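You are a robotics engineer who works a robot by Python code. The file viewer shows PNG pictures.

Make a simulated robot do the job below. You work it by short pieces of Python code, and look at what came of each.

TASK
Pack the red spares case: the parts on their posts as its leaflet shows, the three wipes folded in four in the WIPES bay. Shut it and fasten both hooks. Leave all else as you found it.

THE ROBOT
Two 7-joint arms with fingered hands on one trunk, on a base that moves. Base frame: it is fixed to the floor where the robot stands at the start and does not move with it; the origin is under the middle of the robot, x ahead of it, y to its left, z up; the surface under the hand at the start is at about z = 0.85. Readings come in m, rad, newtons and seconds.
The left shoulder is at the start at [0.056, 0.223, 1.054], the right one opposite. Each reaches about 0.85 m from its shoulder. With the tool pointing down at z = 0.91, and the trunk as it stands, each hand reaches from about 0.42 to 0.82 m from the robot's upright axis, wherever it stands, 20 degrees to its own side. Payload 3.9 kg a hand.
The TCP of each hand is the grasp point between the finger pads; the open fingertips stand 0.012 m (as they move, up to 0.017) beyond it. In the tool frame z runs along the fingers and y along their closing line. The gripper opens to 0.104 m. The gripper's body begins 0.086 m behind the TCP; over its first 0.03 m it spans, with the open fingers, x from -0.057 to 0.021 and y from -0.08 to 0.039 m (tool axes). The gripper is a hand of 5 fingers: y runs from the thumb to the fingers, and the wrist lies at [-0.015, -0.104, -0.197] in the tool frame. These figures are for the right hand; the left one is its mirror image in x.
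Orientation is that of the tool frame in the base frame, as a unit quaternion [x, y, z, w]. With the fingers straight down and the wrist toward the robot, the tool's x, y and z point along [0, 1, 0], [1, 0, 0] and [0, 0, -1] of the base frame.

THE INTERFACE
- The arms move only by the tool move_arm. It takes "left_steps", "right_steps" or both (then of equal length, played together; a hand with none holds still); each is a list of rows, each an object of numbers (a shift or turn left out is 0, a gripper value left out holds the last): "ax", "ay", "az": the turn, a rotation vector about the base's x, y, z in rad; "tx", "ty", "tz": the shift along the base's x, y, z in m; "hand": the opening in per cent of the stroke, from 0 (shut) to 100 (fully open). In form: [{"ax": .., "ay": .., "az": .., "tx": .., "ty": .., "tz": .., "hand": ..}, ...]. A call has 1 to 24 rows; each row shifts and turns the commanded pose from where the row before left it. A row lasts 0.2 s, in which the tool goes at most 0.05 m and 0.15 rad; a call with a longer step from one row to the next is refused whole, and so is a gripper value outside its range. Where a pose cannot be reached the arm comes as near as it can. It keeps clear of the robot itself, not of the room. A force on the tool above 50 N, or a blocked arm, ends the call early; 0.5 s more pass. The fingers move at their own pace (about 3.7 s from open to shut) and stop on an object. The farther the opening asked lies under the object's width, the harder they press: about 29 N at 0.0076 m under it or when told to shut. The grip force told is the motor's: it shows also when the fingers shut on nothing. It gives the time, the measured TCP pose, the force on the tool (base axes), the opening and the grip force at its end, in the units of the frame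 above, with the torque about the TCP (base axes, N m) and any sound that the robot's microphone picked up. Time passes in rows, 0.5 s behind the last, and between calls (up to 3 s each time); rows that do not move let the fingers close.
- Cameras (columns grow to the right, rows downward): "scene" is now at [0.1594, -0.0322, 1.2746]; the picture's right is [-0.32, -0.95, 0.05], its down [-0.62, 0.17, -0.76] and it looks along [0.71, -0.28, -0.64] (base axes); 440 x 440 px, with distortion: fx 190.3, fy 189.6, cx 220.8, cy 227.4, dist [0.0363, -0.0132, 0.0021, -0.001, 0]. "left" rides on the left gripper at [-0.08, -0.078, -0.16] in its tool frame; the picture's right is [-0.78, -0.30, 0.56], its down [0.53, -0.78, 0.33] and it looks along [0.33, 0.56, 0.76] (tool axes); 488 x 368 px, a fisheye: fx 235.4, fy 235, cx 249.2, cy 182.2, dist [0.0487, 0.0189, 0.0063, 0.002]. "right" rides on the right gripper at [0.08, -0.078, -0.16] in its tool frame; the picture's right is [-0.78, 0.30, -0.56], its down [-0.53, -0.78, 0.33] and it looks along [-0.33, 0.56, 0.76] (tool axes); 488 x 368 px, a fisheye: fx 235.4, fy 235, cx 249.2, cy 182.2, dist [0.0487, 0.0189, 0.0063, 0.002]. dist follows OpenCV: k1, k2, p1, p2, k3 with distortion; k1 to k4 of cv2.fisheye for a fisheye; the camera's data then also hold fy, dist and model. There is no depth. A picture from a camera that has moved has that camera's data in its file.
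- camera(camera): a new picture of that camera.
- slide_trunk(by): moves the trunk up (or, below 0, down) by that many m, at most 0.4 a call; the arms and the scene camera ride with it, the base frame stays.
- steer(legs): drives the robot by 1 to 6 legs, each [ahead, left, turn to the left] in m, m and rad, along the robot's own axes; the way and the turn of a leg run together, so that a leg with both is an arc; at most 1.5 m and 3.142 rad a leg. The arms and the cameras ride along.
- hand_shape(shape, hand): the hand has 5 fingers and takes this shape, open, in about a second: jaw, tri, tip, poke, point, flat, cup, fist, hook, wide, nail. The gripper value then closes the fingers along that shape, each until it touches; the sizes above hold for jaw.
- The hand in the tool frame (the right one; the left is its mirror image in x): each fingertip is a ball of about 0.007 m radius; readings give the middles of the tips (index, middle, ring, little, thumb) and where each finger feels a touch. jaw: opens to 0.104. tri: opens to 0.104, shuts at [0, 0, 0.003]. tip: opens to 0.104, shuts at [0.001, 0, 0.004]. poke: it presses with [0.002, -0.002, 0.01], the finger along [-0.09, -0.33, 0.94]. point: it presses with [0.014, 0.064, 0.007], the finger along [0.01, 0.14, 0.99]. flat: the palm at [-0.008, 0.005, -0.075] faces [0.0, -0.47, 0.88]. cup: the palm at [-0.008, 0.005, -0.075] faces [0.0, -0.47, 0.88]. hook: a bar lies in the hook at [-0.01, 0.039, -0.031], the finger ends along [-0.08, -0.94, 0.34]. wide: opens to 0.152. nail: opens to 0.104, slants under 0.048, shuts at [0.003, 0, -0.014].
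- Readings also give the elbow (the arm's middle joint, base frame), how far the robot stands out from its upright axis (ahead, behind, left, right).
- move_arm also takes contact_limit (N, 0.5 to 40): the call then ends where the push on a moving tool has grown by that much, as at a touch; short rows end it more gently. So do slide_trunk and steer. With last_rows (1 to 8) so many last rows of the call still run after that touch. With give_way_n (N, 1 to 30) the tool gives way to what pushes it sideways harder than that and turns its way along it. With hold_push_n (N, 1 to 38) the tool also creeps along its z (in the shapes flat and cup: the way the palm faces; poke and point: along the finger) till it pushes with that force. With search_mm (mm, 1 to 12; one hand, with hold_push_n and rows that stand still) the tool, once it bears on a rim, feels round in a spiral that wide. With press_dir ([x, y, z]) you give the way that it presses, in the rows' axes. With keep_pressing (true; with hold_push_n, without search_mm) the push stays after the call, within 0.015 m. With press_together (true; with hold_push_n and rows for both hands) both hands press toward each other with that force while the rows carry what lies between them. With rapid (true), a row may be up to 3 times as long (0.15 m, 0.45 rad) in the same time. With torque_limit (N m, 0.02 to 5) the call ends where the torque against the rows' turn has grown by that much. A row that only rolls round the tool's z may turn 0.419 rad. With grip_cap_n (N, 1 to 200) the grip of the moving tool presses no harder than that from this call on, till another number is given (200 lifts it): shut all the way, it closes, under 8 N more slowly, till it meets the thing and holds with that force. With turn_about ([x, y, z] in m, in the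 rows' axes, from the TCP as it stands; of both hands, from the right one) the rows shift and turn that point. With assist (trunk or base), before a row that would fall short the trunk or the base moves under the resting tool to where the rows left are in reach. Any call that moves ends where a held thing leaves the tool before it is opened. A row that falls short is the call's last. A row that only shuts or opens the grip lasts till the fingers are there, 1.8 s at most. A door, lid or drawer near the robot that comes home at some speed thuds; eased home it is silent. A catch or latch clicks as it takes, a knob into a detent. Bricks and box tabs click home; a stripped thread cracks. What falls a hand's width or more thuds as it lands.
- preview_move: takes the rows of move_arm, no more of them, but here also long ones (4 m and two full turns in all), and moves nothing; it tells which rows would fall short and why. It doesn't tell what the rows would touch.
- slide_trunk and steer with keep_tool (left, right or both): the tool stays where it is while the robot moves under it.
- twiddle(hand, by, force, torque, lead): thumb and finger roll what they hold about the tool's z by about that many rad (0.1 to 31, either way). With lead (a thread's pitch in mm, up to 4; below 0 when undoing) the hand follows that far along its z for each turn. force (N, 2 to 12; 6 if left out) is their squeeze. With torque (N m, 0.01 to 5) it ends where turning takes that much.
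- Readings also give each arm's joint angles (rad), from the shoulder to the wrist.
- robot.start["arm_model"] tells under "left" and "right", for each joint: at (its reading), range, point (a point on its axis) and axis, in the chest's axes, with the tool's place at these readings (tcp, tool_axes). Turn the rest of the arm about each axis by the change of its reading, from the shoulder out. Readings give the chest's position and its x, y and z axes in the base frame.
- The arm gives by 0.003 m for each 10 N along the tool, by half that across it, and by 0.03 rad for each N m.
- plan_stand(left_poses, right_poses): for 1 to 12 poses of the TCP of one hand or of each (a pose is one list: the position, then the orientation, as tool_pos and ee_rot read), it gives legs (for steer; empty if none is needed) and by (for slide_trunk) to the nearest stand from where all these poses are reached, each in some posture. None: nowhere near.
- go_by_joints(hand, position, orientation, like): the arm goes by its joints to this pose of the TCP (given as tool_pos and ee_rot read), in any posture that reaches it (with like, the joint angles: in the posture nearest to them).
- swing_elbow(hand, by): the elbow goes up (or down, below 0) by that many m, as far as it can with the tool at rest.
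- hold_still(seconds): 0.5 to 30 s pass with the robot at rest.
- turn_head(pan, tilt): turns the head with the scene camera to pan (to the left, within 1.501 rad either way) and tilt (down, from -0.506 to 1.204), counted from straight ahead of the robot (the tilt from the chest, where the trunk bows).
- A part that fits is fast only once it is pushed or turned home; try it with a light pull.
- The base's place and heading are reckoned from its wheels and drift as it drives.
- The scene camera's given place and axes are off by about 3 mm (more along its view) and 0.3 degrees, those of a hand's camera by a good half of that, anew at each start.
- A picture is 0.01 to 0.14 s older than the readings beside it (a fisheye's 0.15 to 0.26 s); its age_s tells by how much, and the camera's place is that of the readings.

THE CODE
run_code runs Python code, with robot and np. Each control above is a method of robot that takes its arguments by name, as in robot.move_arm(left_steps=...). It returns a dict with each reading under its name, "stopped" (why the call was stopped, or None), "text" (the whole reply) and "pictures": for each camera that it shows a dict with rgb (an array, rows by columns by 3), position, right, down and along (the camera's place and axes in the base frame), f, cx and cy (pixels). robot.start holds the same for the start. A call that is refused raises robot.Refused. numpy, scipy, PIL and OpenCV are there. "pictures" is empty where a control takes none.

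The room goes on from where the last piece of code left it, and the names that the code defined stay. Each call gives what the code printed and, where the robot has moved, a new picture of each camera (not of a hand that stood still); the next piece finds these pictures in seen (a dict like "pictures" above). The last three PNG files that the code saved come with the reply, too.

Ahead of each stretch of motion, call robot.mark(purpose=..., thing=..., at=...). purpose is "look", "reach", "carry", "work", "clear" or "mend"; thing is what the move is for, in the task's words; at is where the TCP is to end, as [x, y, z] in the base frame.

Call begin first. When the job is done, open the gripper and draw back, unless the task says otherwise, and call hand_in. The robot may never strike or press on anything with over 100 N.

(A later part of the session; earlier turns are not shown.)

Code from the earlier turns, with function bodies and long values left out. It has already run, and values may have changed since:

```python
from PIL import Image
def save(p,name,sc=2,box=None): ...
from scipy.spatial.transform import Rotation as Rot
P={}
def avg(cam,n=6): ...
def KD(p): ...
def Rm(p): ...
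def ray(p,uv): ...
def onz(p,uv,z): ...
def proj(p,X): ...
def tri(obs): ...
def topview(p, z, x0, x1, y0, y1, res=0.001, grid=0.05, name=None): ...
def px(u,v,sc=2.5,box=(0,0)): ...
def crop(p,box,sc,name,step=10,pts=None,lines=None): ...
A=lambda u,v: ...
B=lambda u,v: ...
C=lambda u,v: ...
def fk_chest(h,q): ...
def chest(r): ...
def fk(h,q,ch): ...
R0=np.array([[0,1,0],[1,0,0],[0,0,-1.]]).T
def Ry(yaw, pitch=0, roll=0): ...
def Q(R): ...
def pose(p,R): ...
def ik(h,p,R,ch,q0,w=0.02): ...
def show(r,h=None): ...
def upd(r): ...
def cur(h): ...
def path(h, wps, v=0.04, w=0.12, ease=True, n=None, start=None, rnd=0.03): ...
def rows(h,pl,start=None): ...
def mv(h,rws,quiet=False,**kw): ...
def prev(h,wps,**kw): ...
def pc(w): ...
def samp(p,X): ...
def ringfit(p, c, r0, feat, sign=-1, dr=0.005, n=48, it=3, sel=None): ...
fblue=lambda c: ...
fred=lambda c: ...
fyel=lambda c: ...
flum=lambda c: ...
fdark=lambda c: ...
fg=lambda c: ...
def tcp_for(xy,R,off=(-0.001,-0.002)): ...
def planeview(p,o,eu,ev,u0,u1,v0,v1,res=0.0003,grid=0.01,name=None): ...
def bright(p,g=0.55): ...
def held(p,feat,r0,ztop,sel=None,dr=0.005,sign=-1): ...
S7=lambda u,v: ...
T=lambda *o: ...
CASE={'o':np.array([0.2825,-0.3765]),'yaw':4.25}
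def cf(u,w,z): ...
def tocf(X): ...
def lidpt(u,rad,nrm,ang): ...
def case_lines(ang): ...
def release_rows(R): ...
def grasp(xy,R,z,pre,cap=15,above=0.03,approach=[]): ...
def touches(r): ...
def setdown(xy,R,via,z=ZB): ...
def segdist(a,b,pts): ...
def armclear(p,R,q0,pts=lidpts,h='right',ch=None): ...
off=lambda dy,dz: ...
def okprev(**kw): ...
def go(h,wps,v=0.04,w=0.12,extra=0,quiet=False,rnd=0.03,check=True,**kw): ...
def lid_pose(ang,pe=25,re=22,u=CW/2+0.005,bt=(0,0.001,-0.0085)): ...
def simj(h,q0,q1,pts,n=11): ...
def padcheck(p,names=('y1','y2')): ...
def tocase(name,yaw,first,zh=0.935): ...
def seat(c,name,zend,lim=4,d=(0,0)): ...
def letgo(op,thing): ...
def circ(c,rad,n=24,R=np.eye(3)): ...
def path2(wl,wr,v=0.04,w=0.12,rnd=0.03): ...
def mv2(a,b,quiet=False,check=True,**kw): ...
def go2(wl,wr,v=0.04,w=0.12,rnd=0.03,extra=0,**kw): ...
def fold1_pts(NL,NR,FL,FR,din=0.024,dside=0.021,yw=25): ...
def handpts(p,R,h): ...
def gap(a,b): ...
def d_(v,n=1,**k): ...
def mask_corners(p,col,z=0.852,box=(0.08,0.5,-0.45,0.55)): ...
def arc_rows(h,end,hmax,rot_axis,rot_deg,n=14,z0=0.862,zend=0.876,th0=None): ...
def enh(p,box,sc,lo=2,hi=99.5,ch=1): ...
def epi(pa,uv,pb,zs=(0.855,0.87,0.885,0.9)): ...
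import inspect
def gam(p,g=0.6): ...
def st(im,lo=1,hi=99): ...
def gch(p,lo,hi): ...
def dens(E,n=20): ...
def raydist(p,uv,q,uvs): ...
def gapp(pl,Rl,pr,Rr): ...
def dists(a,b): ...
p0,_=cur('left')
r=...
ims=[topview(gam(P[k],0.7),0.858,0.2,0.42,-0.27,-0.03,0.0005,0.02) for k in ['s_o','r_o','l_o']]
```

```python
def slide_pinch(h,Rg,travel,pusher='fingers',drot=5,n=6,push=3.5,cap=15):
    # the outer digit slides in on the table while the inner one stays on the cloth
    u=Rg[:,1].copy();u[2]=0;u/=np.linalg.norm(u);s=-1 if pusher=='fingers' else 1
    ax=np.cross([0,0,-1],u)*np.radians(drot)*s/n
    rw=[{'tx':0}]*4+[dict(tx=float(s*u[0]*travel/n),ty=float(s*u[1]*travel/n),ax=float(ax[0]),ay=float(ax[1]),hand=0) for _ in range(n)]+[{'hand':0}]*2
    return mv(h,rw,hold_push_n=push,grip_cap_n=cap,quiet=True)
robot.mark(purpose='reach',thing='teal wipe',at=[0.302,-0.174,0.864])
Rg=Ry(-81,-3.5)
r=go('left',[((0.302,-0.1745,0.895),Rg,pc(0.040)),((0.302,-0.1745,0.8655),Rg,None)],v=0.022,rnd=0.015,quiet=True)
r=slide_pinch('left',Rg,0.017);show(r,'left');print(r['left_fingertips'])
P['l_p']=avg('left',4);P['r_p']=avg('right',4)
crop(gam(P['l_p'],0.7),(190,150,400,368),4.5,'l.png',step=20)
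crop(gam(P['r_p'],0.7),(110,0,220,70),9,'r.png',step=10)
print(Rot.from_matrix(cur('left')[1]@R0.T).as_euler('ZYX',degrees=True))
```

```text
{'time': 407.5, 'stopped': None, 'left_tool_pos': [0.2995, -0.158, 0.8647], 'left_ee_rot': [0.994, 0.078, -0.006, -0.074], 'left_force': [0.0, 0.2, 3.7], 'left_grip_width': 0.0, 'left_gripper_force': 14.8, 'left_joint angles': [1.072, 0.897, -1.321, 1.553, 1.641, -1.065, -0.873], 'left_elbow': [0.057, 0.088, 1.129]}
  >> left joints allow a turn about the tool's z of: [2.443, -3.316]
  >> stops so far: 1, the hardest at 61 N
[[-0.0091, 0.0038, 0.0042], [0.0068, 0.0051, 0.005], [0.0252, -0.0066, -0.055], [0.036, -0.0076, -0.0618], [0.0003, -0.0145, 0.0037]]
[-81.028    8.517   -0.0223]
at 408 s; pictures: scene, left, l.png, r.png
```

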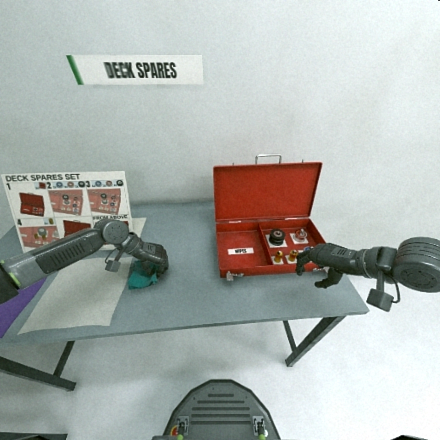

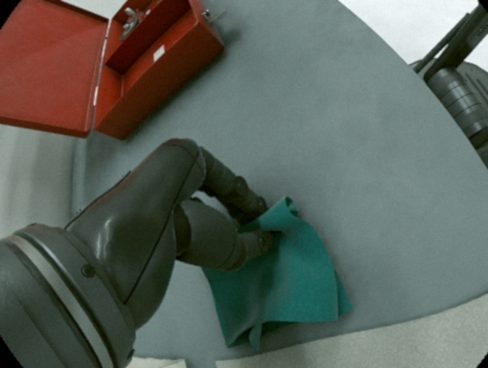

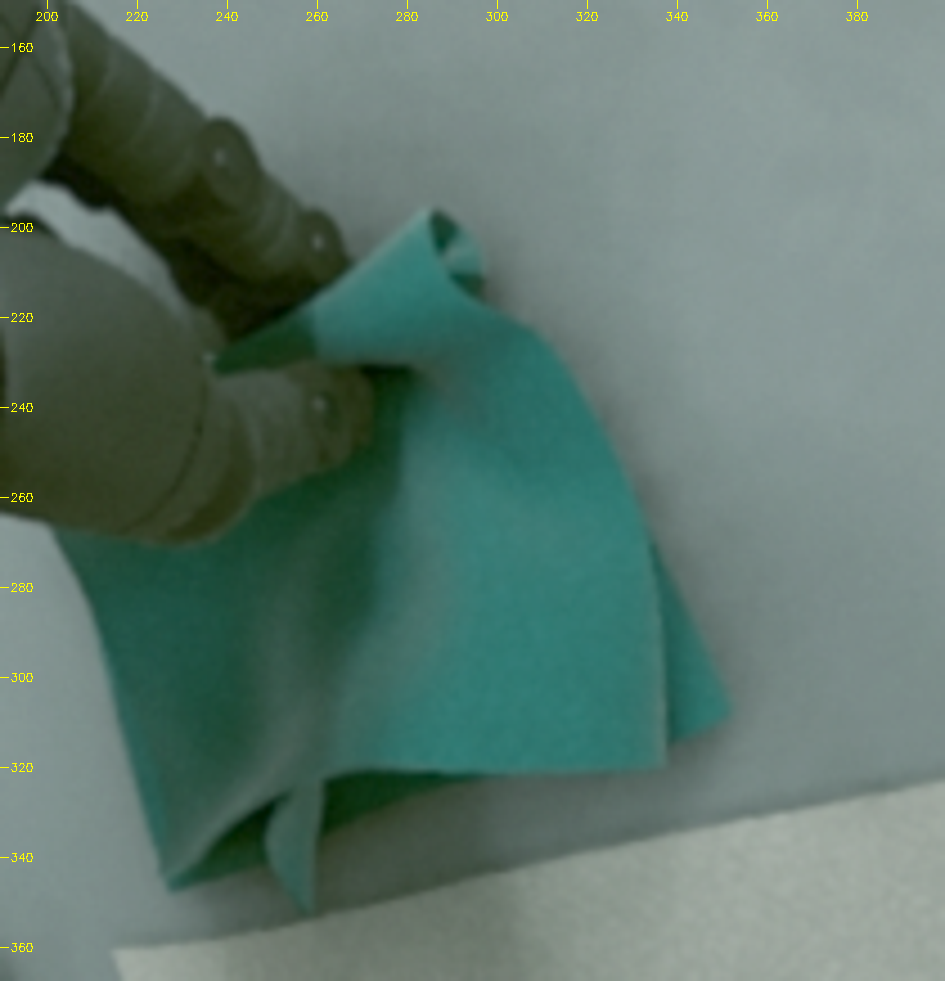

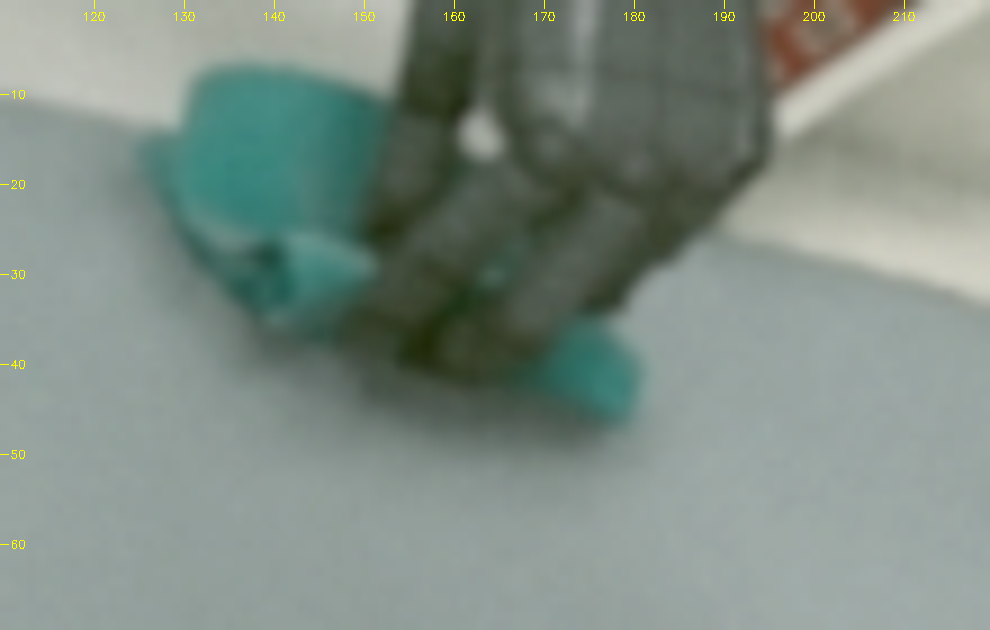

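```python
robot.mark(purpose='carry',thing='teal wipe',at=[0.34,-0.30,1.03])
r=go('left',[((0.302,-0.175,0.93),Ry(-82,-5),None),((0.315,-0.225,1.005),Ry(-84,0),None),((0.335,-0.30,1.035),Ry(-86,3),None)],v=0.03,rnd=0.025);print(r['left_fingertips'])
P['r_q']=avg('right',6);P['l_q']=avg('left',6);P['s_q']=avg('scene',4)
save(gam(P['l_q'],0.7),'l.png',2)
crop(gam(P['r_q'],0.7),(120,0,300,150),6,'r.png',step=20)
crop(gam(P['s_q'],0.7),(150,200,300,300),6,'s.png',step=20)
```

```text
{'time': 410.9, 'stopped': None, 'left_tool_pos': [0.3341, -0.2987, 1.0328], 'left_ee_rot': [0.999, 0.037, 0.0, 0.026], 'left_force': [-0.2, 0.0, -0.4], 'left_grip_width': 0.0, 'left_gripper_force': 15.1, 'left_joint angles': [1.321, 0.648, -1.192, 1.518, 1.784, -1.223, -0.695], 'left_elbow': [0.126, 0.025, 1.168]}
  >> left joints allow a turn about the tool's z of: [2.269, -3.491]
  >> stops so far: 1, the hardest at 61 N
[[-0.0103, 0.0039, 0.0048], [0.0067, 0.0054, 0.0034], [0.0252, -0.0051, -0.065], [0.0368, -0.0069, -0.0704], [-0.0019, -0.0117, 0.0049]]
at 412 s; pictures: scene, left, l.png, r.png, s.png
```

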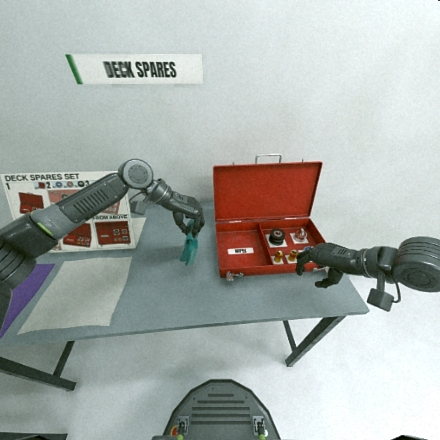

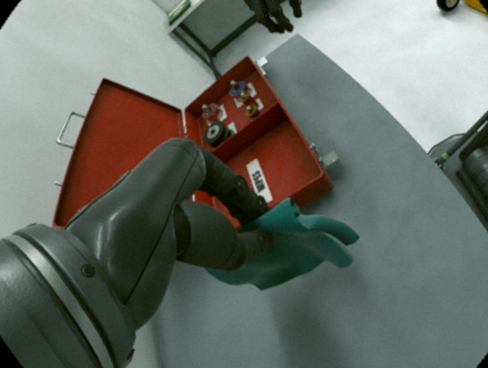

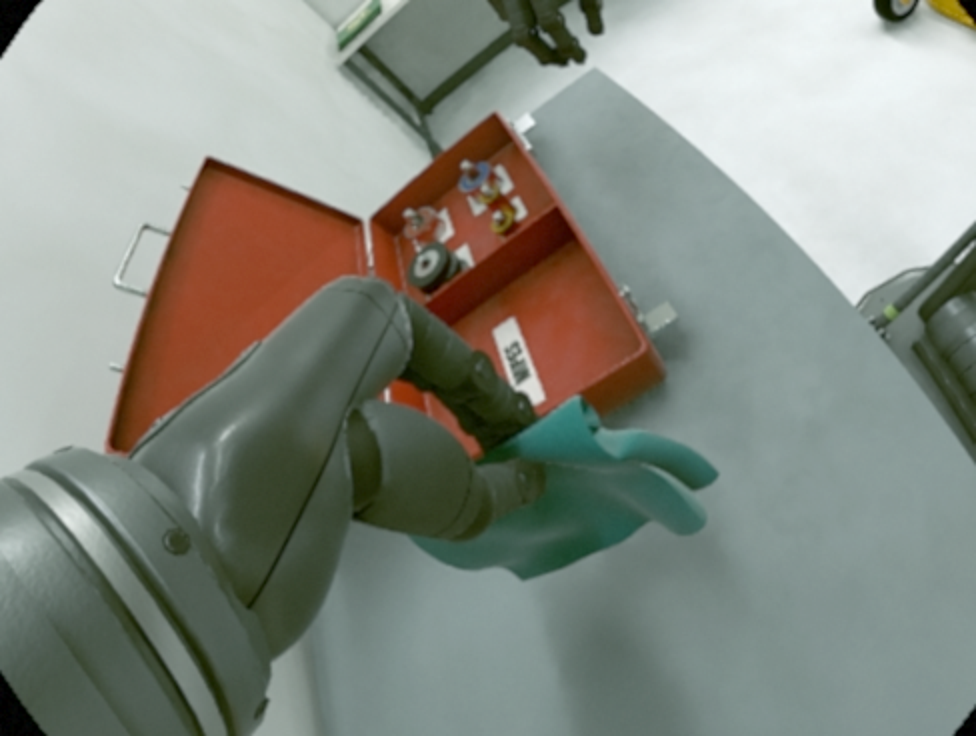

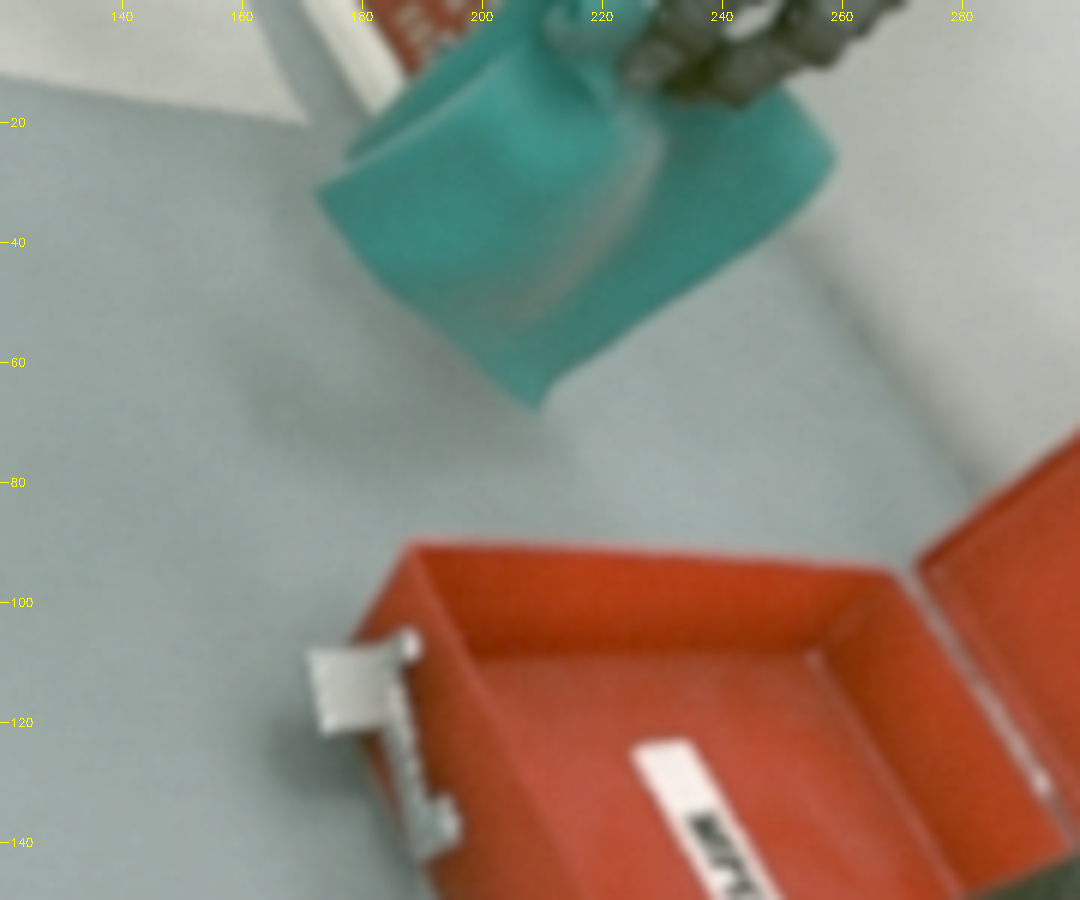

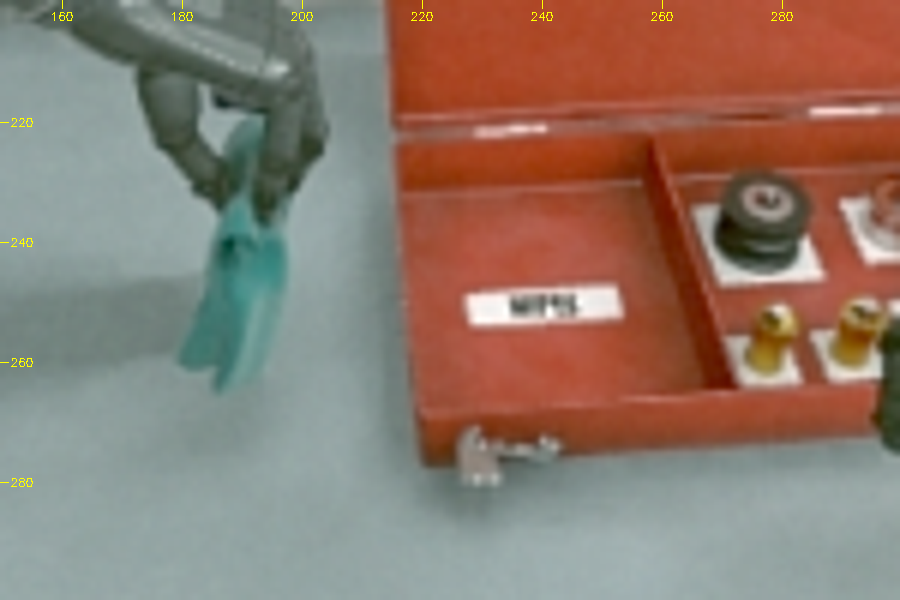

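```python
print(tri([(P['r_q'],(172.5,31.5)),(P['l_q'],(359,238)),(P['s_q'],(186,265))]))
print(tri([(P['r_q'],(209.5,68)),(P['l_q'],(261,290))]))
print(tri([(P['r_q'],(177,26)),(P['l_q'],(352,263)),(P['s_q'],(180,260))]))
print(tri([(P['r_q'],(258.5,26)),(P['s_q'],(190,219))]))
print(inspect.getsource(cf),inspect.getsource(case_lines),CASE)
CASE0=dict(CASE)
CASE['o']=np.array([0.2825-0.006,-0.3765-0.007])
crop(gam(P['r_q'],0.7),(150,60,400,340),3.5,'r.png',step=20,lines=case_lines(103))
crop(gam(P['l_q'],0.7),(40,40,360,240),3.5,'l.png',step=20,lines=case_lines(103))
crop(gam(P['s_q'],0.7),(200,145,345,290),6,'s.png',step=20,lines=case_lines(103))
```

```text
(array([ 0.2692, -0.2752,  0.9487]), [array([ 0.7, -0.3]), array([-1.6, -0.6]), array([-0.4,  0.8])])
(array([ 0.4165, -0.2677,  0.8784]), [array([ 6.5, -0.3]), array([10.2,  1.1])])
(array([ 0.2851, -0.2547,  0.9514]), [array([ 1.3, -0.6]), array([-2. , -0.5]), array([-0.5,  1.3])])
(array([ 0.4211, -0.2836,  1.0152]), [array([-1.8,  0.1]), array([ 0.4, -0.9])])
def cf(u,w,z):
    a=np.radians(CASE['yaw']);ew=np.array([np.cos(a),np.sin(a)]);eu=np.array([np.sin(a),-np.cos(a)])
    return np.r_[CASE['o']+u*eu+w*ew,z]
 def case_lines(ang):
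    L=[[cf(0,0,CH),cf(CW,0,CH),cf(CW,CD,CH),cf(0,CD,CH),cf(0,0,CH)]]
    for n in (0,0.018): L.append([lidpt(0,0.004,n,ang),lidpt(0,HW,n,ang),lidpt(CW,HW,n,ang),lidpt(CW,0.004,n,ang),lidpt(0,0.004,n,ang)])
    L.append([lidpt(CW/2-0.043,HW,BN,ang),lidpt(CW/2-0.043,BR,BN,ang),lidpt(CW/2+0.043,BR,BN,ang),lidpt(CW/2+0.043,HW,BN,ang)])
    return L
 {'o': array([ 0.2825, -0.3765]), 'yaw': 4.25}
at 412 s; pictures: r.png, l.png, s.png
```

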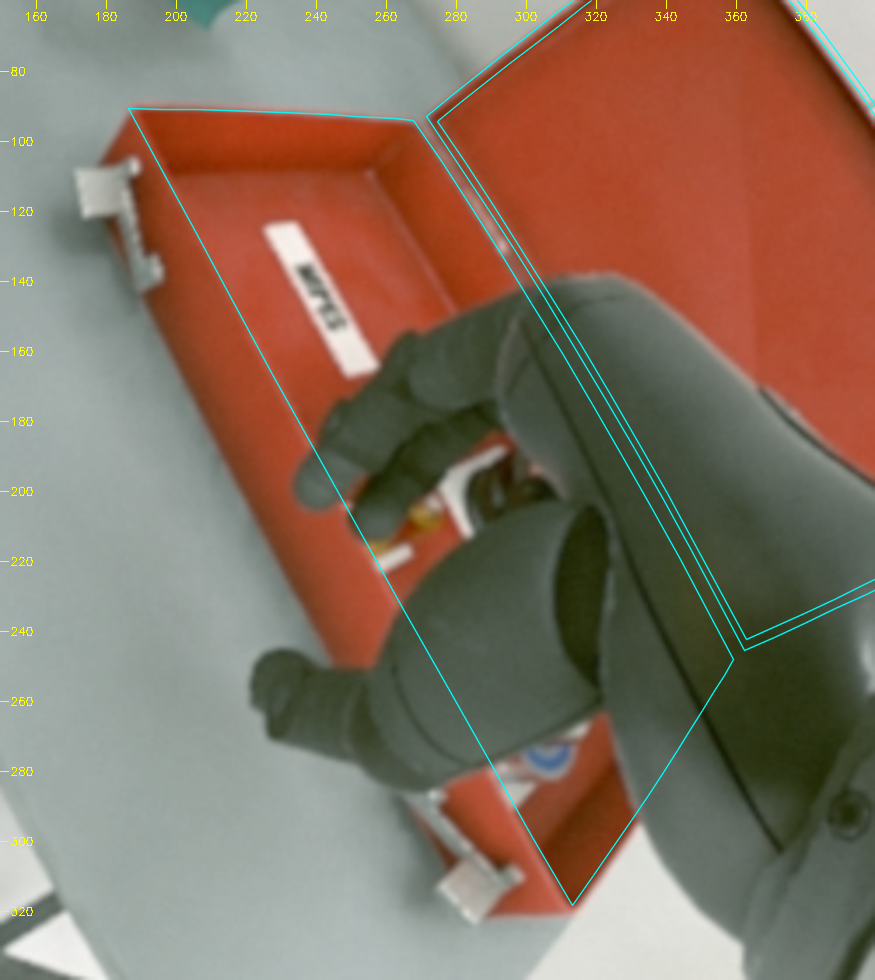

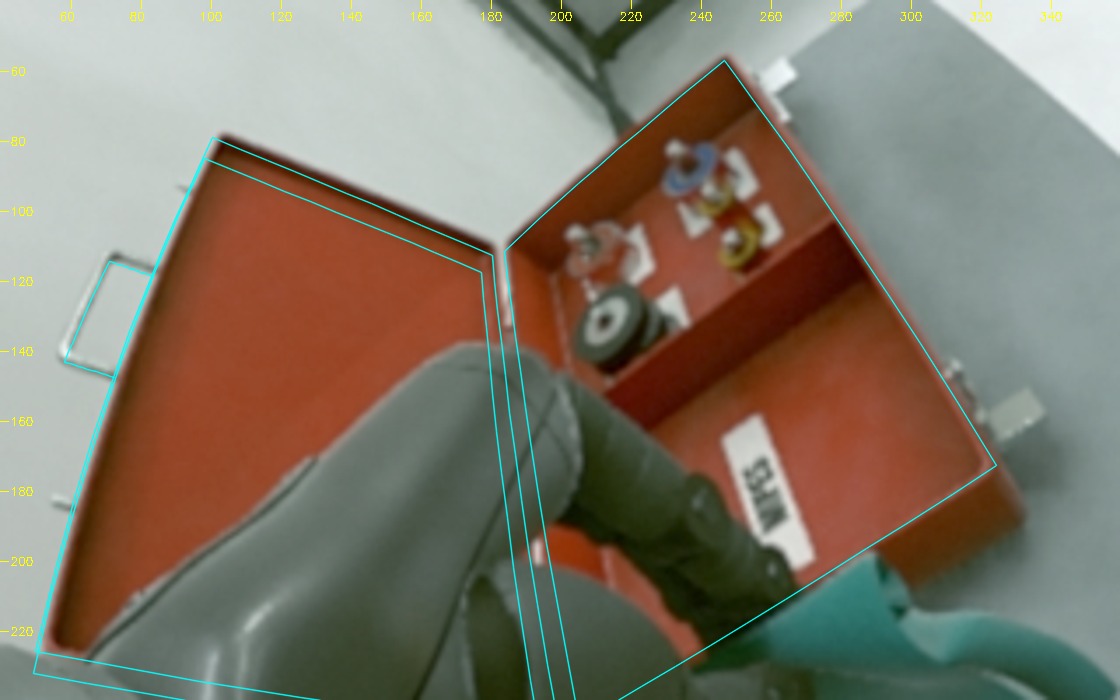

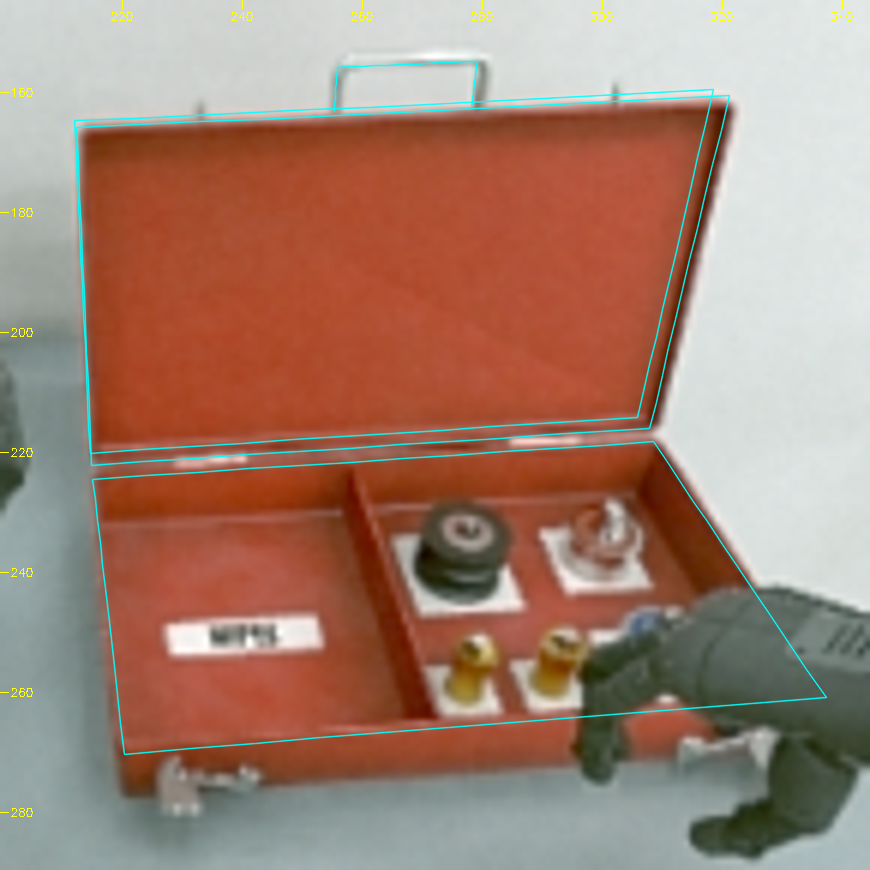

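```python
robot.mark(purpose='carry',thing='teal wipe',at=cf(0.114,0.068,0.878).round(3).tolist())
yw=-85.75
wp=[(cf(-0.01,0.075,1.045),Ry(yw,3),None),(cf(0.05,0.082,1.035),Ry(yw,3),None),(cf(0.058,0.082,0.975),Ry(yw,2),None),(cf(0.088,0.08,0.935),Ry(yw,2),None),(cf(0.11,0.073,0.897),Ry(yw,4),None),(cf(0.116,0.068,0.877),Ry(yw,6),None)]
r=go('left',wp,v=0.022,rnd=0.015)
P['r_r']=avg('right',4);P['l_r']=avg('left',6);P['s_r']=avg('scene',4)
save(gam(P['l_r'],0.7),'l.png',2)
crop(gam(P['r_r'],0.7),(150,40,330,200),5,'r.png',step=20)
crop(gam(P['s_r'],0.7),(190,200,300,290),9,'s.png',step=20)
```

```text
{'time': 415.3, 'stopped': None, 'left_tool_pos': [0.3529, -0.4947, 0.877], 'left_ee_rot': [0.998, 0.036, 0.004, 0.051], 'left_force': [-0.1, 0.1, 1.4], 'left_grip_width': 0.0, 'left_gripper_force': 14.9, 'left_joint angles': [1.145, 0.103, -1.339, 1.004, 1.625, -0.899, -0.808], 'left_elbow': [0.156, -0.144, 1.098]}
  >> left joints allow a turn about the tool's z of: [0.524, -2.443]
  >> stops so far: 1, the hardest at 61 N
at 416 s; pictures: scene, left, l.png, r.png, s.png
```

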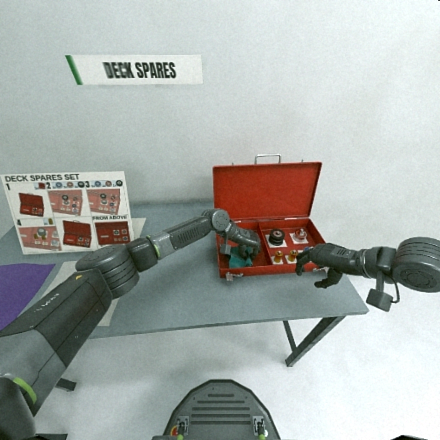

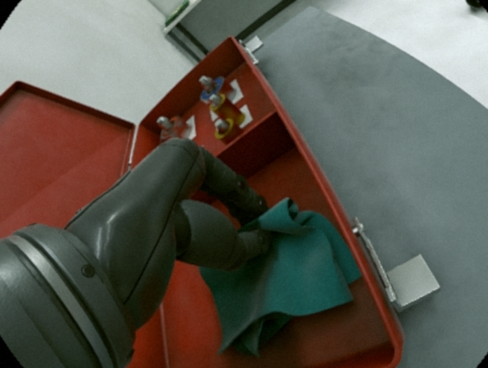

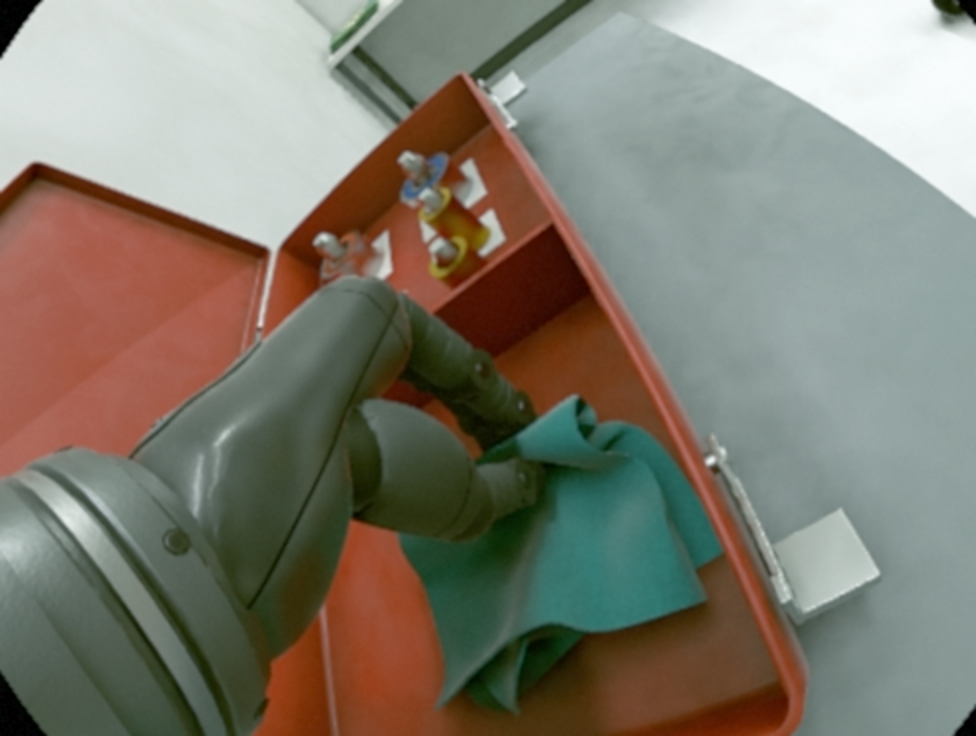

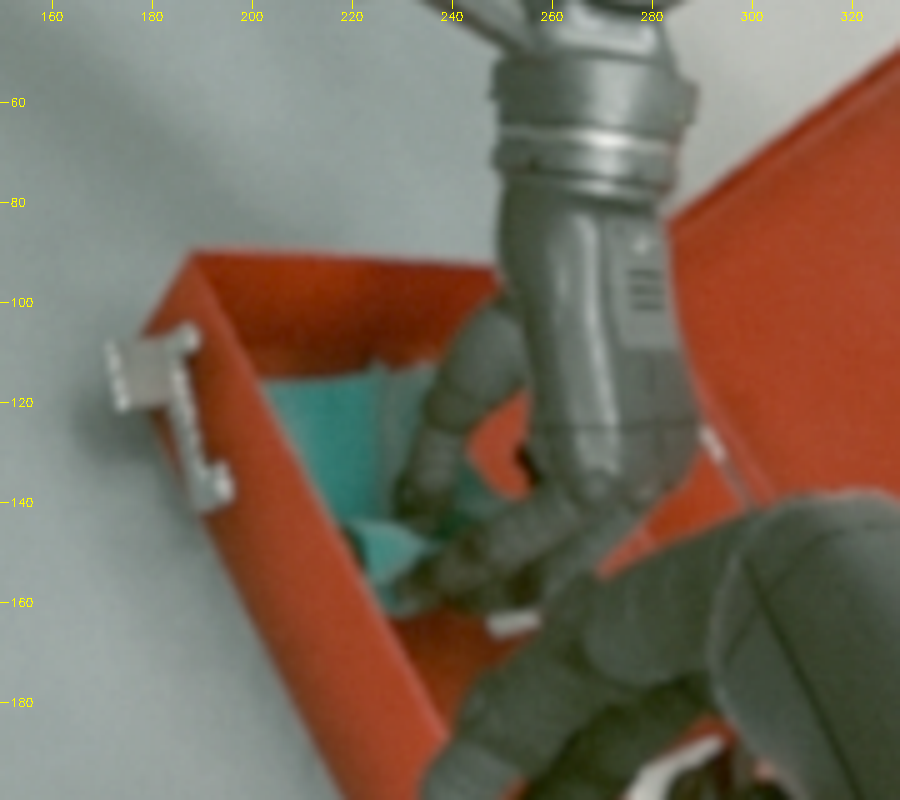

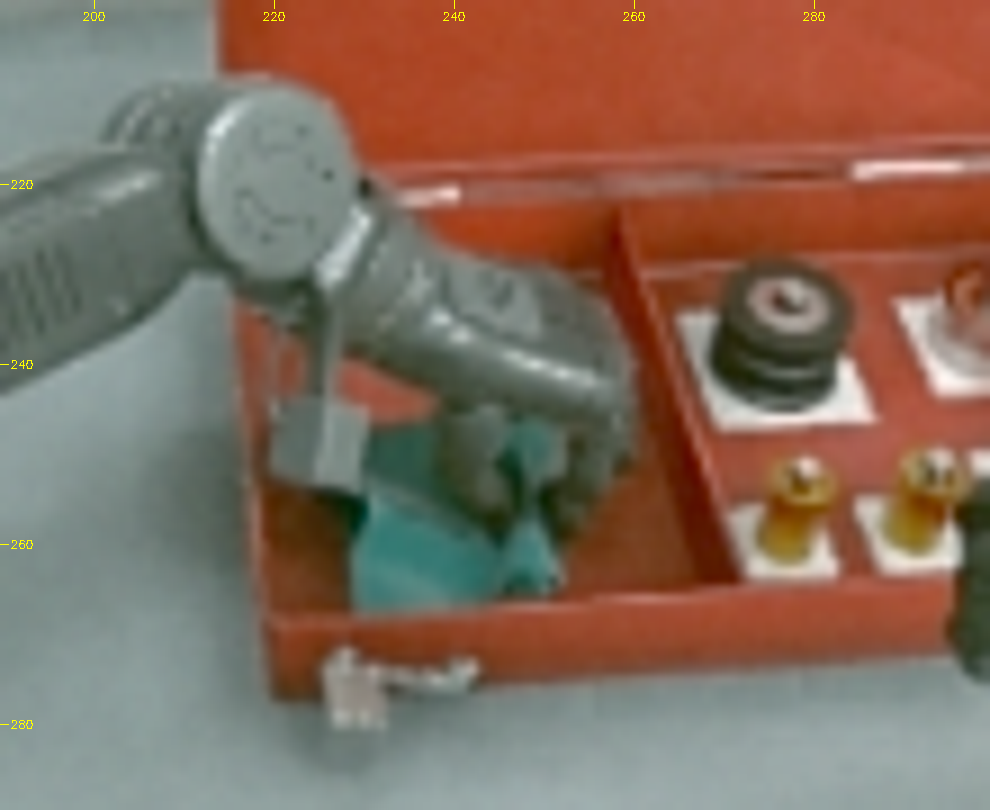

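```python
robot.mark(purpose='clear',thing='teal wipe',at=cf(0.07,0.085,0.955).round(3).tolist())
r=mv('left',[dict(ty=-0.0012,tz=0.0012,hand=pc(0.038))]*5,quiet=True)
p0,_=cur('left')
r=go('left',[(p0+[0,0.002,0.04],Ry(yw,8),None),(cf(0.06,0.085,0.955),Ry(yw,10),None)],v=0.028,rnd=0.015)
P['r_s']=avg('right',6);P['l_s']=avg('left',10);P['s_s']=avg('scene',4)
crop(gam(P['l_s'],0.6),(190,150,390,340),5,'l.png',step=20)
crop(gam(P['r_s'],0.7),(170,60,300,190),7,'r.png',step=20)
crop(gam(P['s_s'],0.7),(200,210,290,285),11,'s.png',step=20)
```

```text
{'time': 418.6, 'stopped': None, 'left_tool_pos': [0.3655, -0.4372, 0.9547], 'left_ee_rot': [0.995, 0.036, 0.002, 0.088], 'left_force': [-0.2, 0.2, -0.3], 'left_grip_width': 0.0392, 'left_gripper_force': 0.0, 'left_joint angles': [1.21, 0.297, -1.246, 1.196, 1.717, -0.991, -0.796], 'left_elbow': [0.158, -0.081, 1.123]}
  >> left joints allow a turn about the tool's z of: [0.873, -3.142]
  >> stops so far: 1, the hardest at 61 N
at 419 s; pictures: scene, left, l.png, r.png, s.png
```

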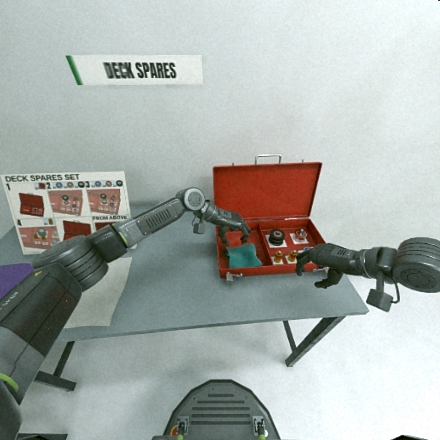

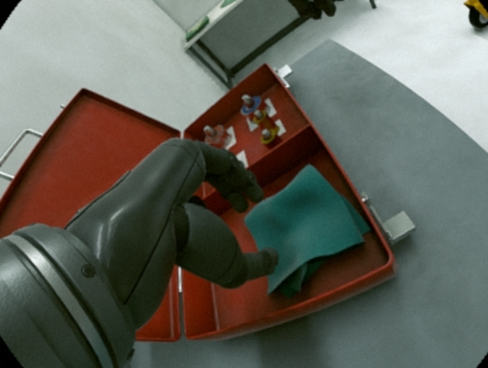

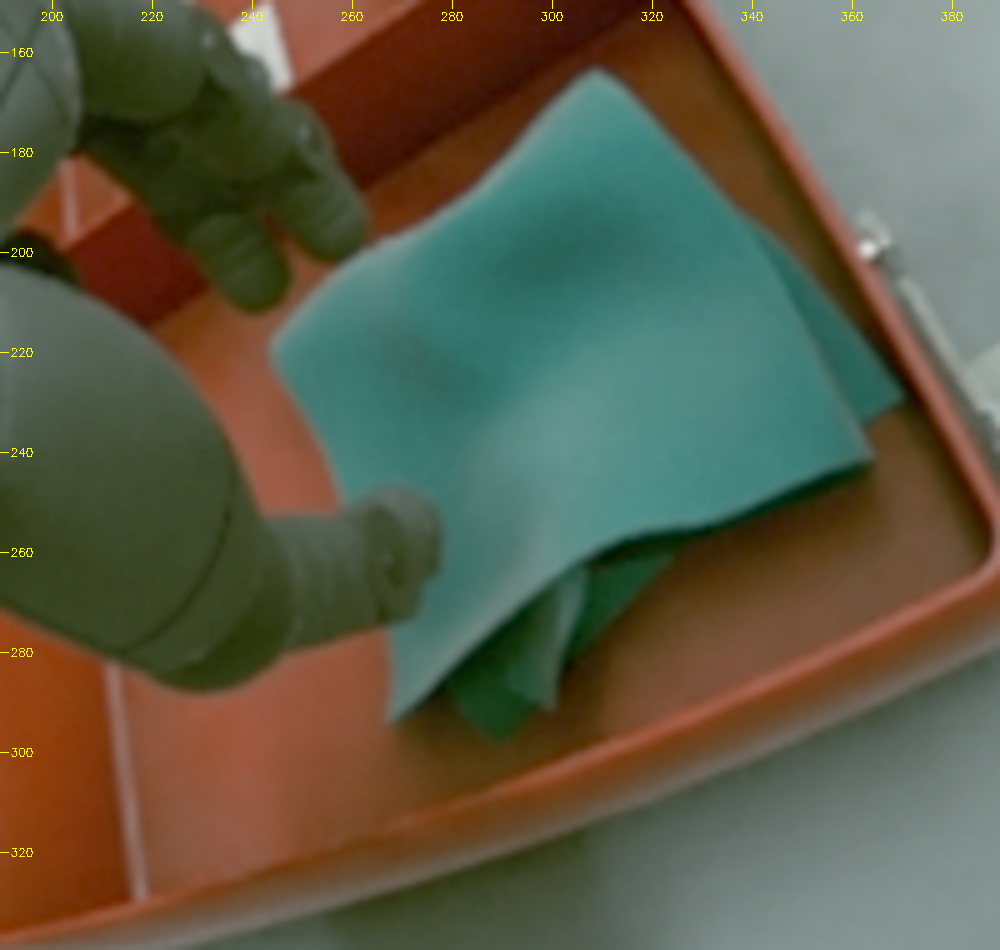

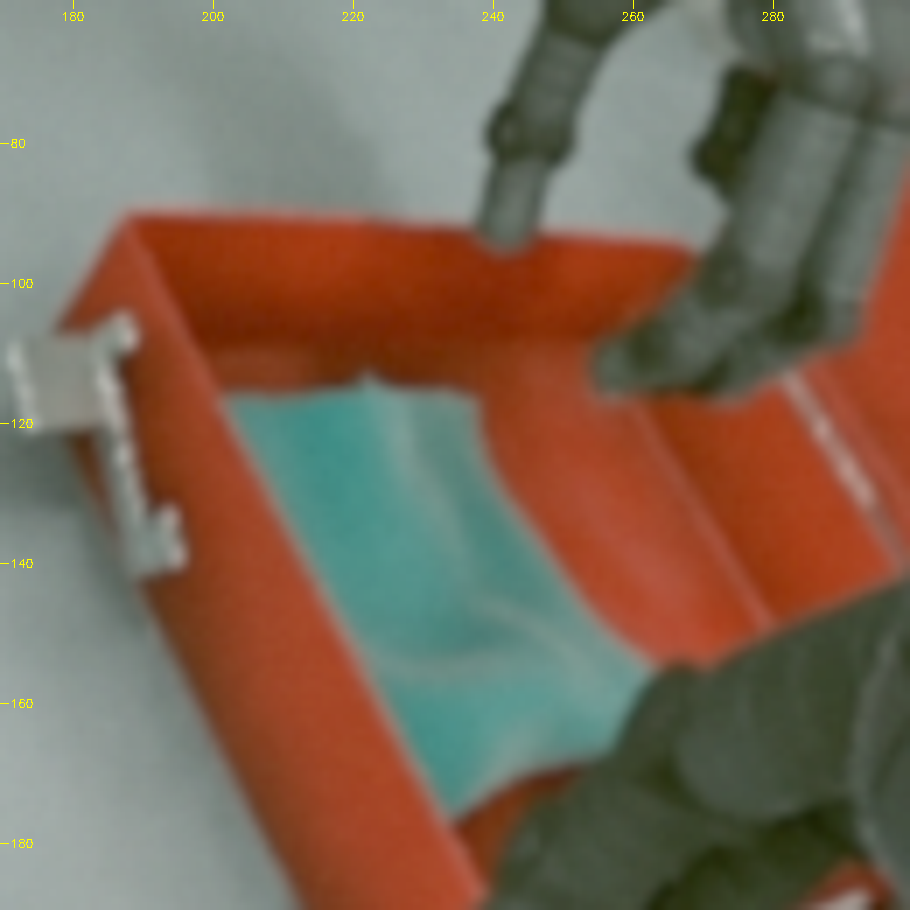

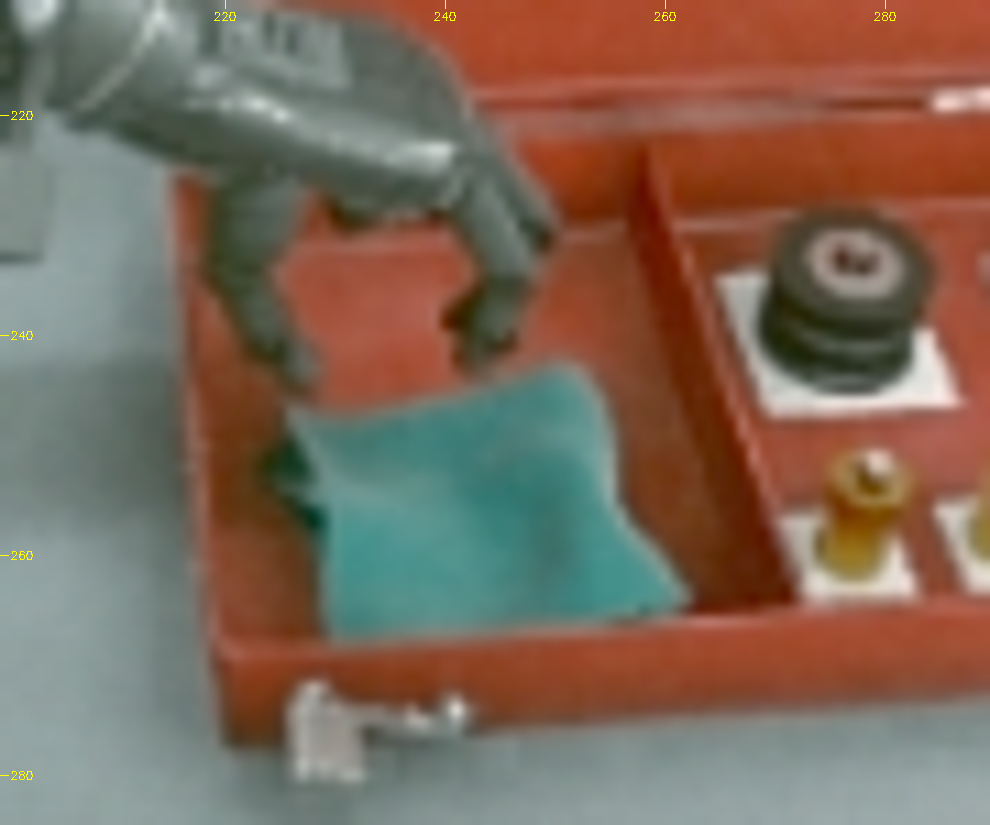

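```python
print(onz(P['s_a'],np.array([(66,434),(2,434),(75,385),(2,362)]),0.0).round(3), onz(P['s_a'],np.array([(66,434),(2,434)]),0.8).round(3))
crop(P['s_a'],(0,320,200,440),5,'s.png',step=20)
topview(P['r_m'],0.0,-0.8,0.9,-0.9,1.4,0.002,0.2,'a.png')
ims=[topview(P[k],0.852,0.05,0.5,-0.1,0.55,0.001,0.05) for k in ['s_a']]
Image.fromarray(np.hstack(ims)).save('b.png')
```

```text
[[-0.064  0.409  0.   ]
 [-0.063  0.741  0.   ]
 [ 0.133  0.464  0.   ]
 [ 0.26   0.978  0.   ]] [[-0.075 -0.025  0.8  ]
 [-0.074  0.123  0.8  ]]
at 419 s; pictures: s.png, a.png, b.png
```

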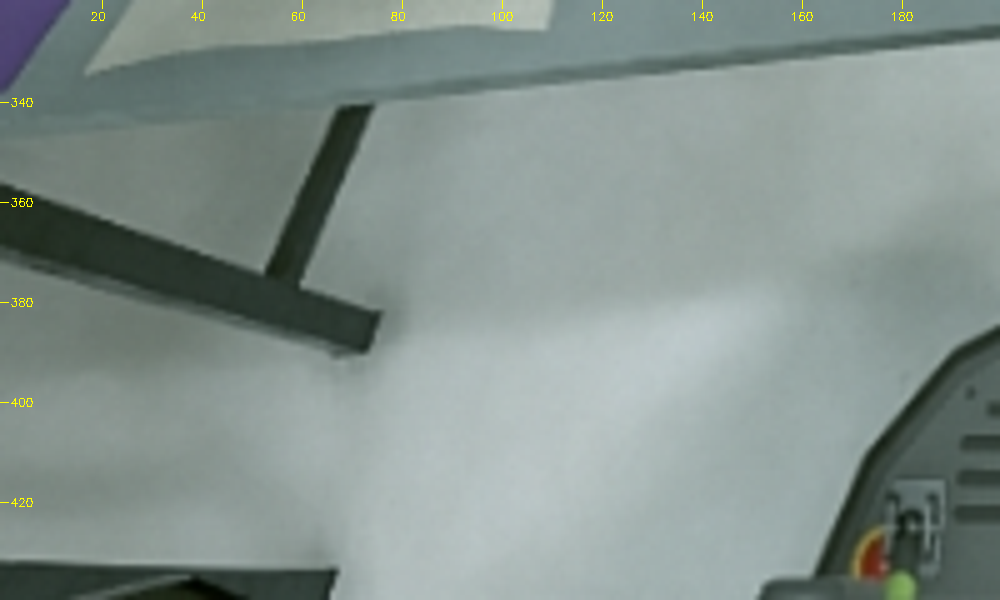

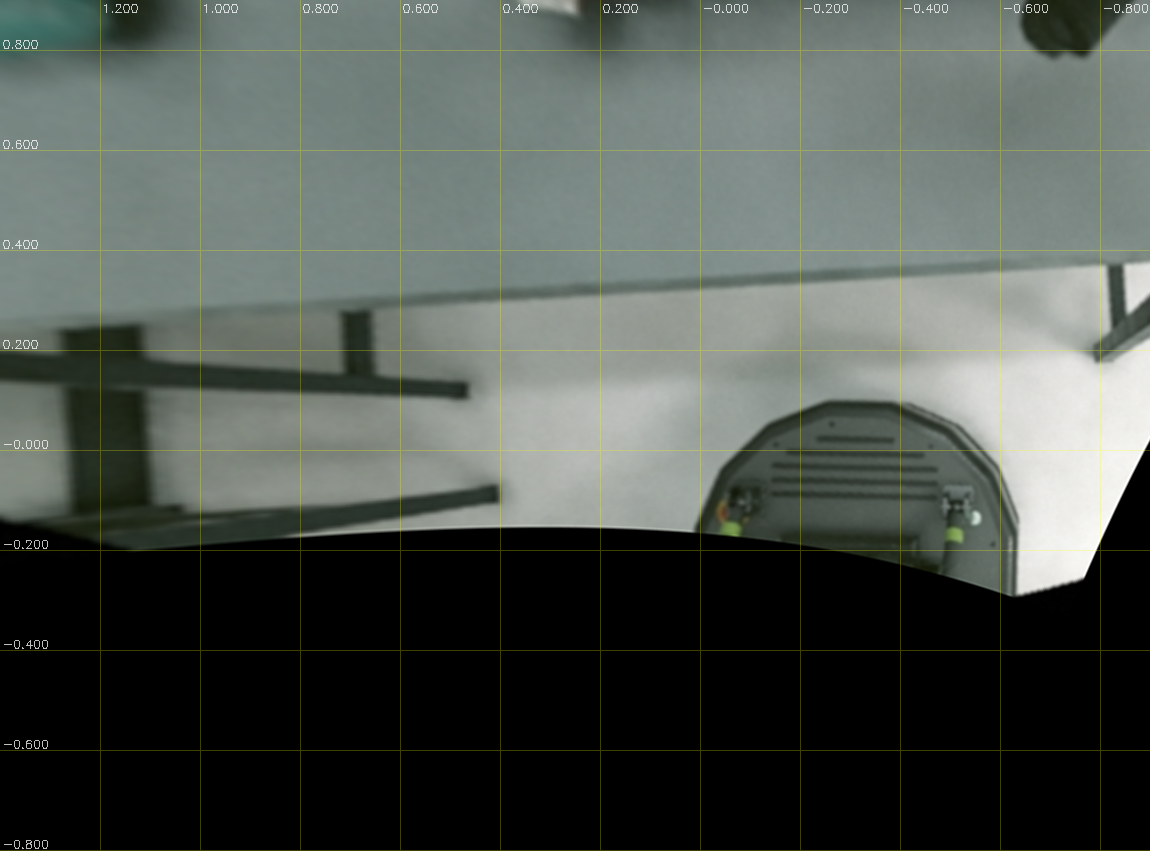

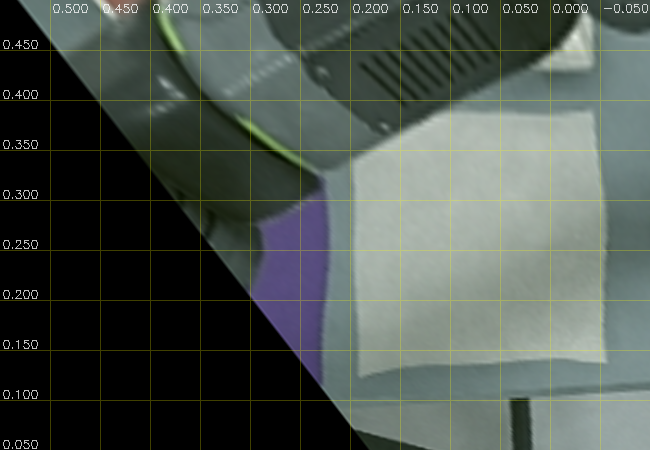

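```python
for k,p in P.items():
    try:
        uv=proj(p,[(-0.2,0.55,0.8)])[0]
        h,w=p['rgb'].shape[:2]
        if 0<uv[0]<w and 0<uv[1]<h and np.dot(np.array([-0.2,0.55,0.8])-p['position'],p['along'])>0: print(k,uv.round(),np.round(p['position'],2))
    except Exception as e: print(k,e)
```

```text
at 419 s; pictures: none, as the robot has not moved
```

```python
robot.mark(purpose='look',thing='the way to the white and purple wipes',at=cur('left')[0].round(3).tolist())
r=upd(robot.turn_head(pan=1.2,tilt=0.62))
P['s_t']=avg('scene',4);save(P['s_t'],'s.png',2.2)
```

```text
at 420 s; pictures: scene, s.png
```

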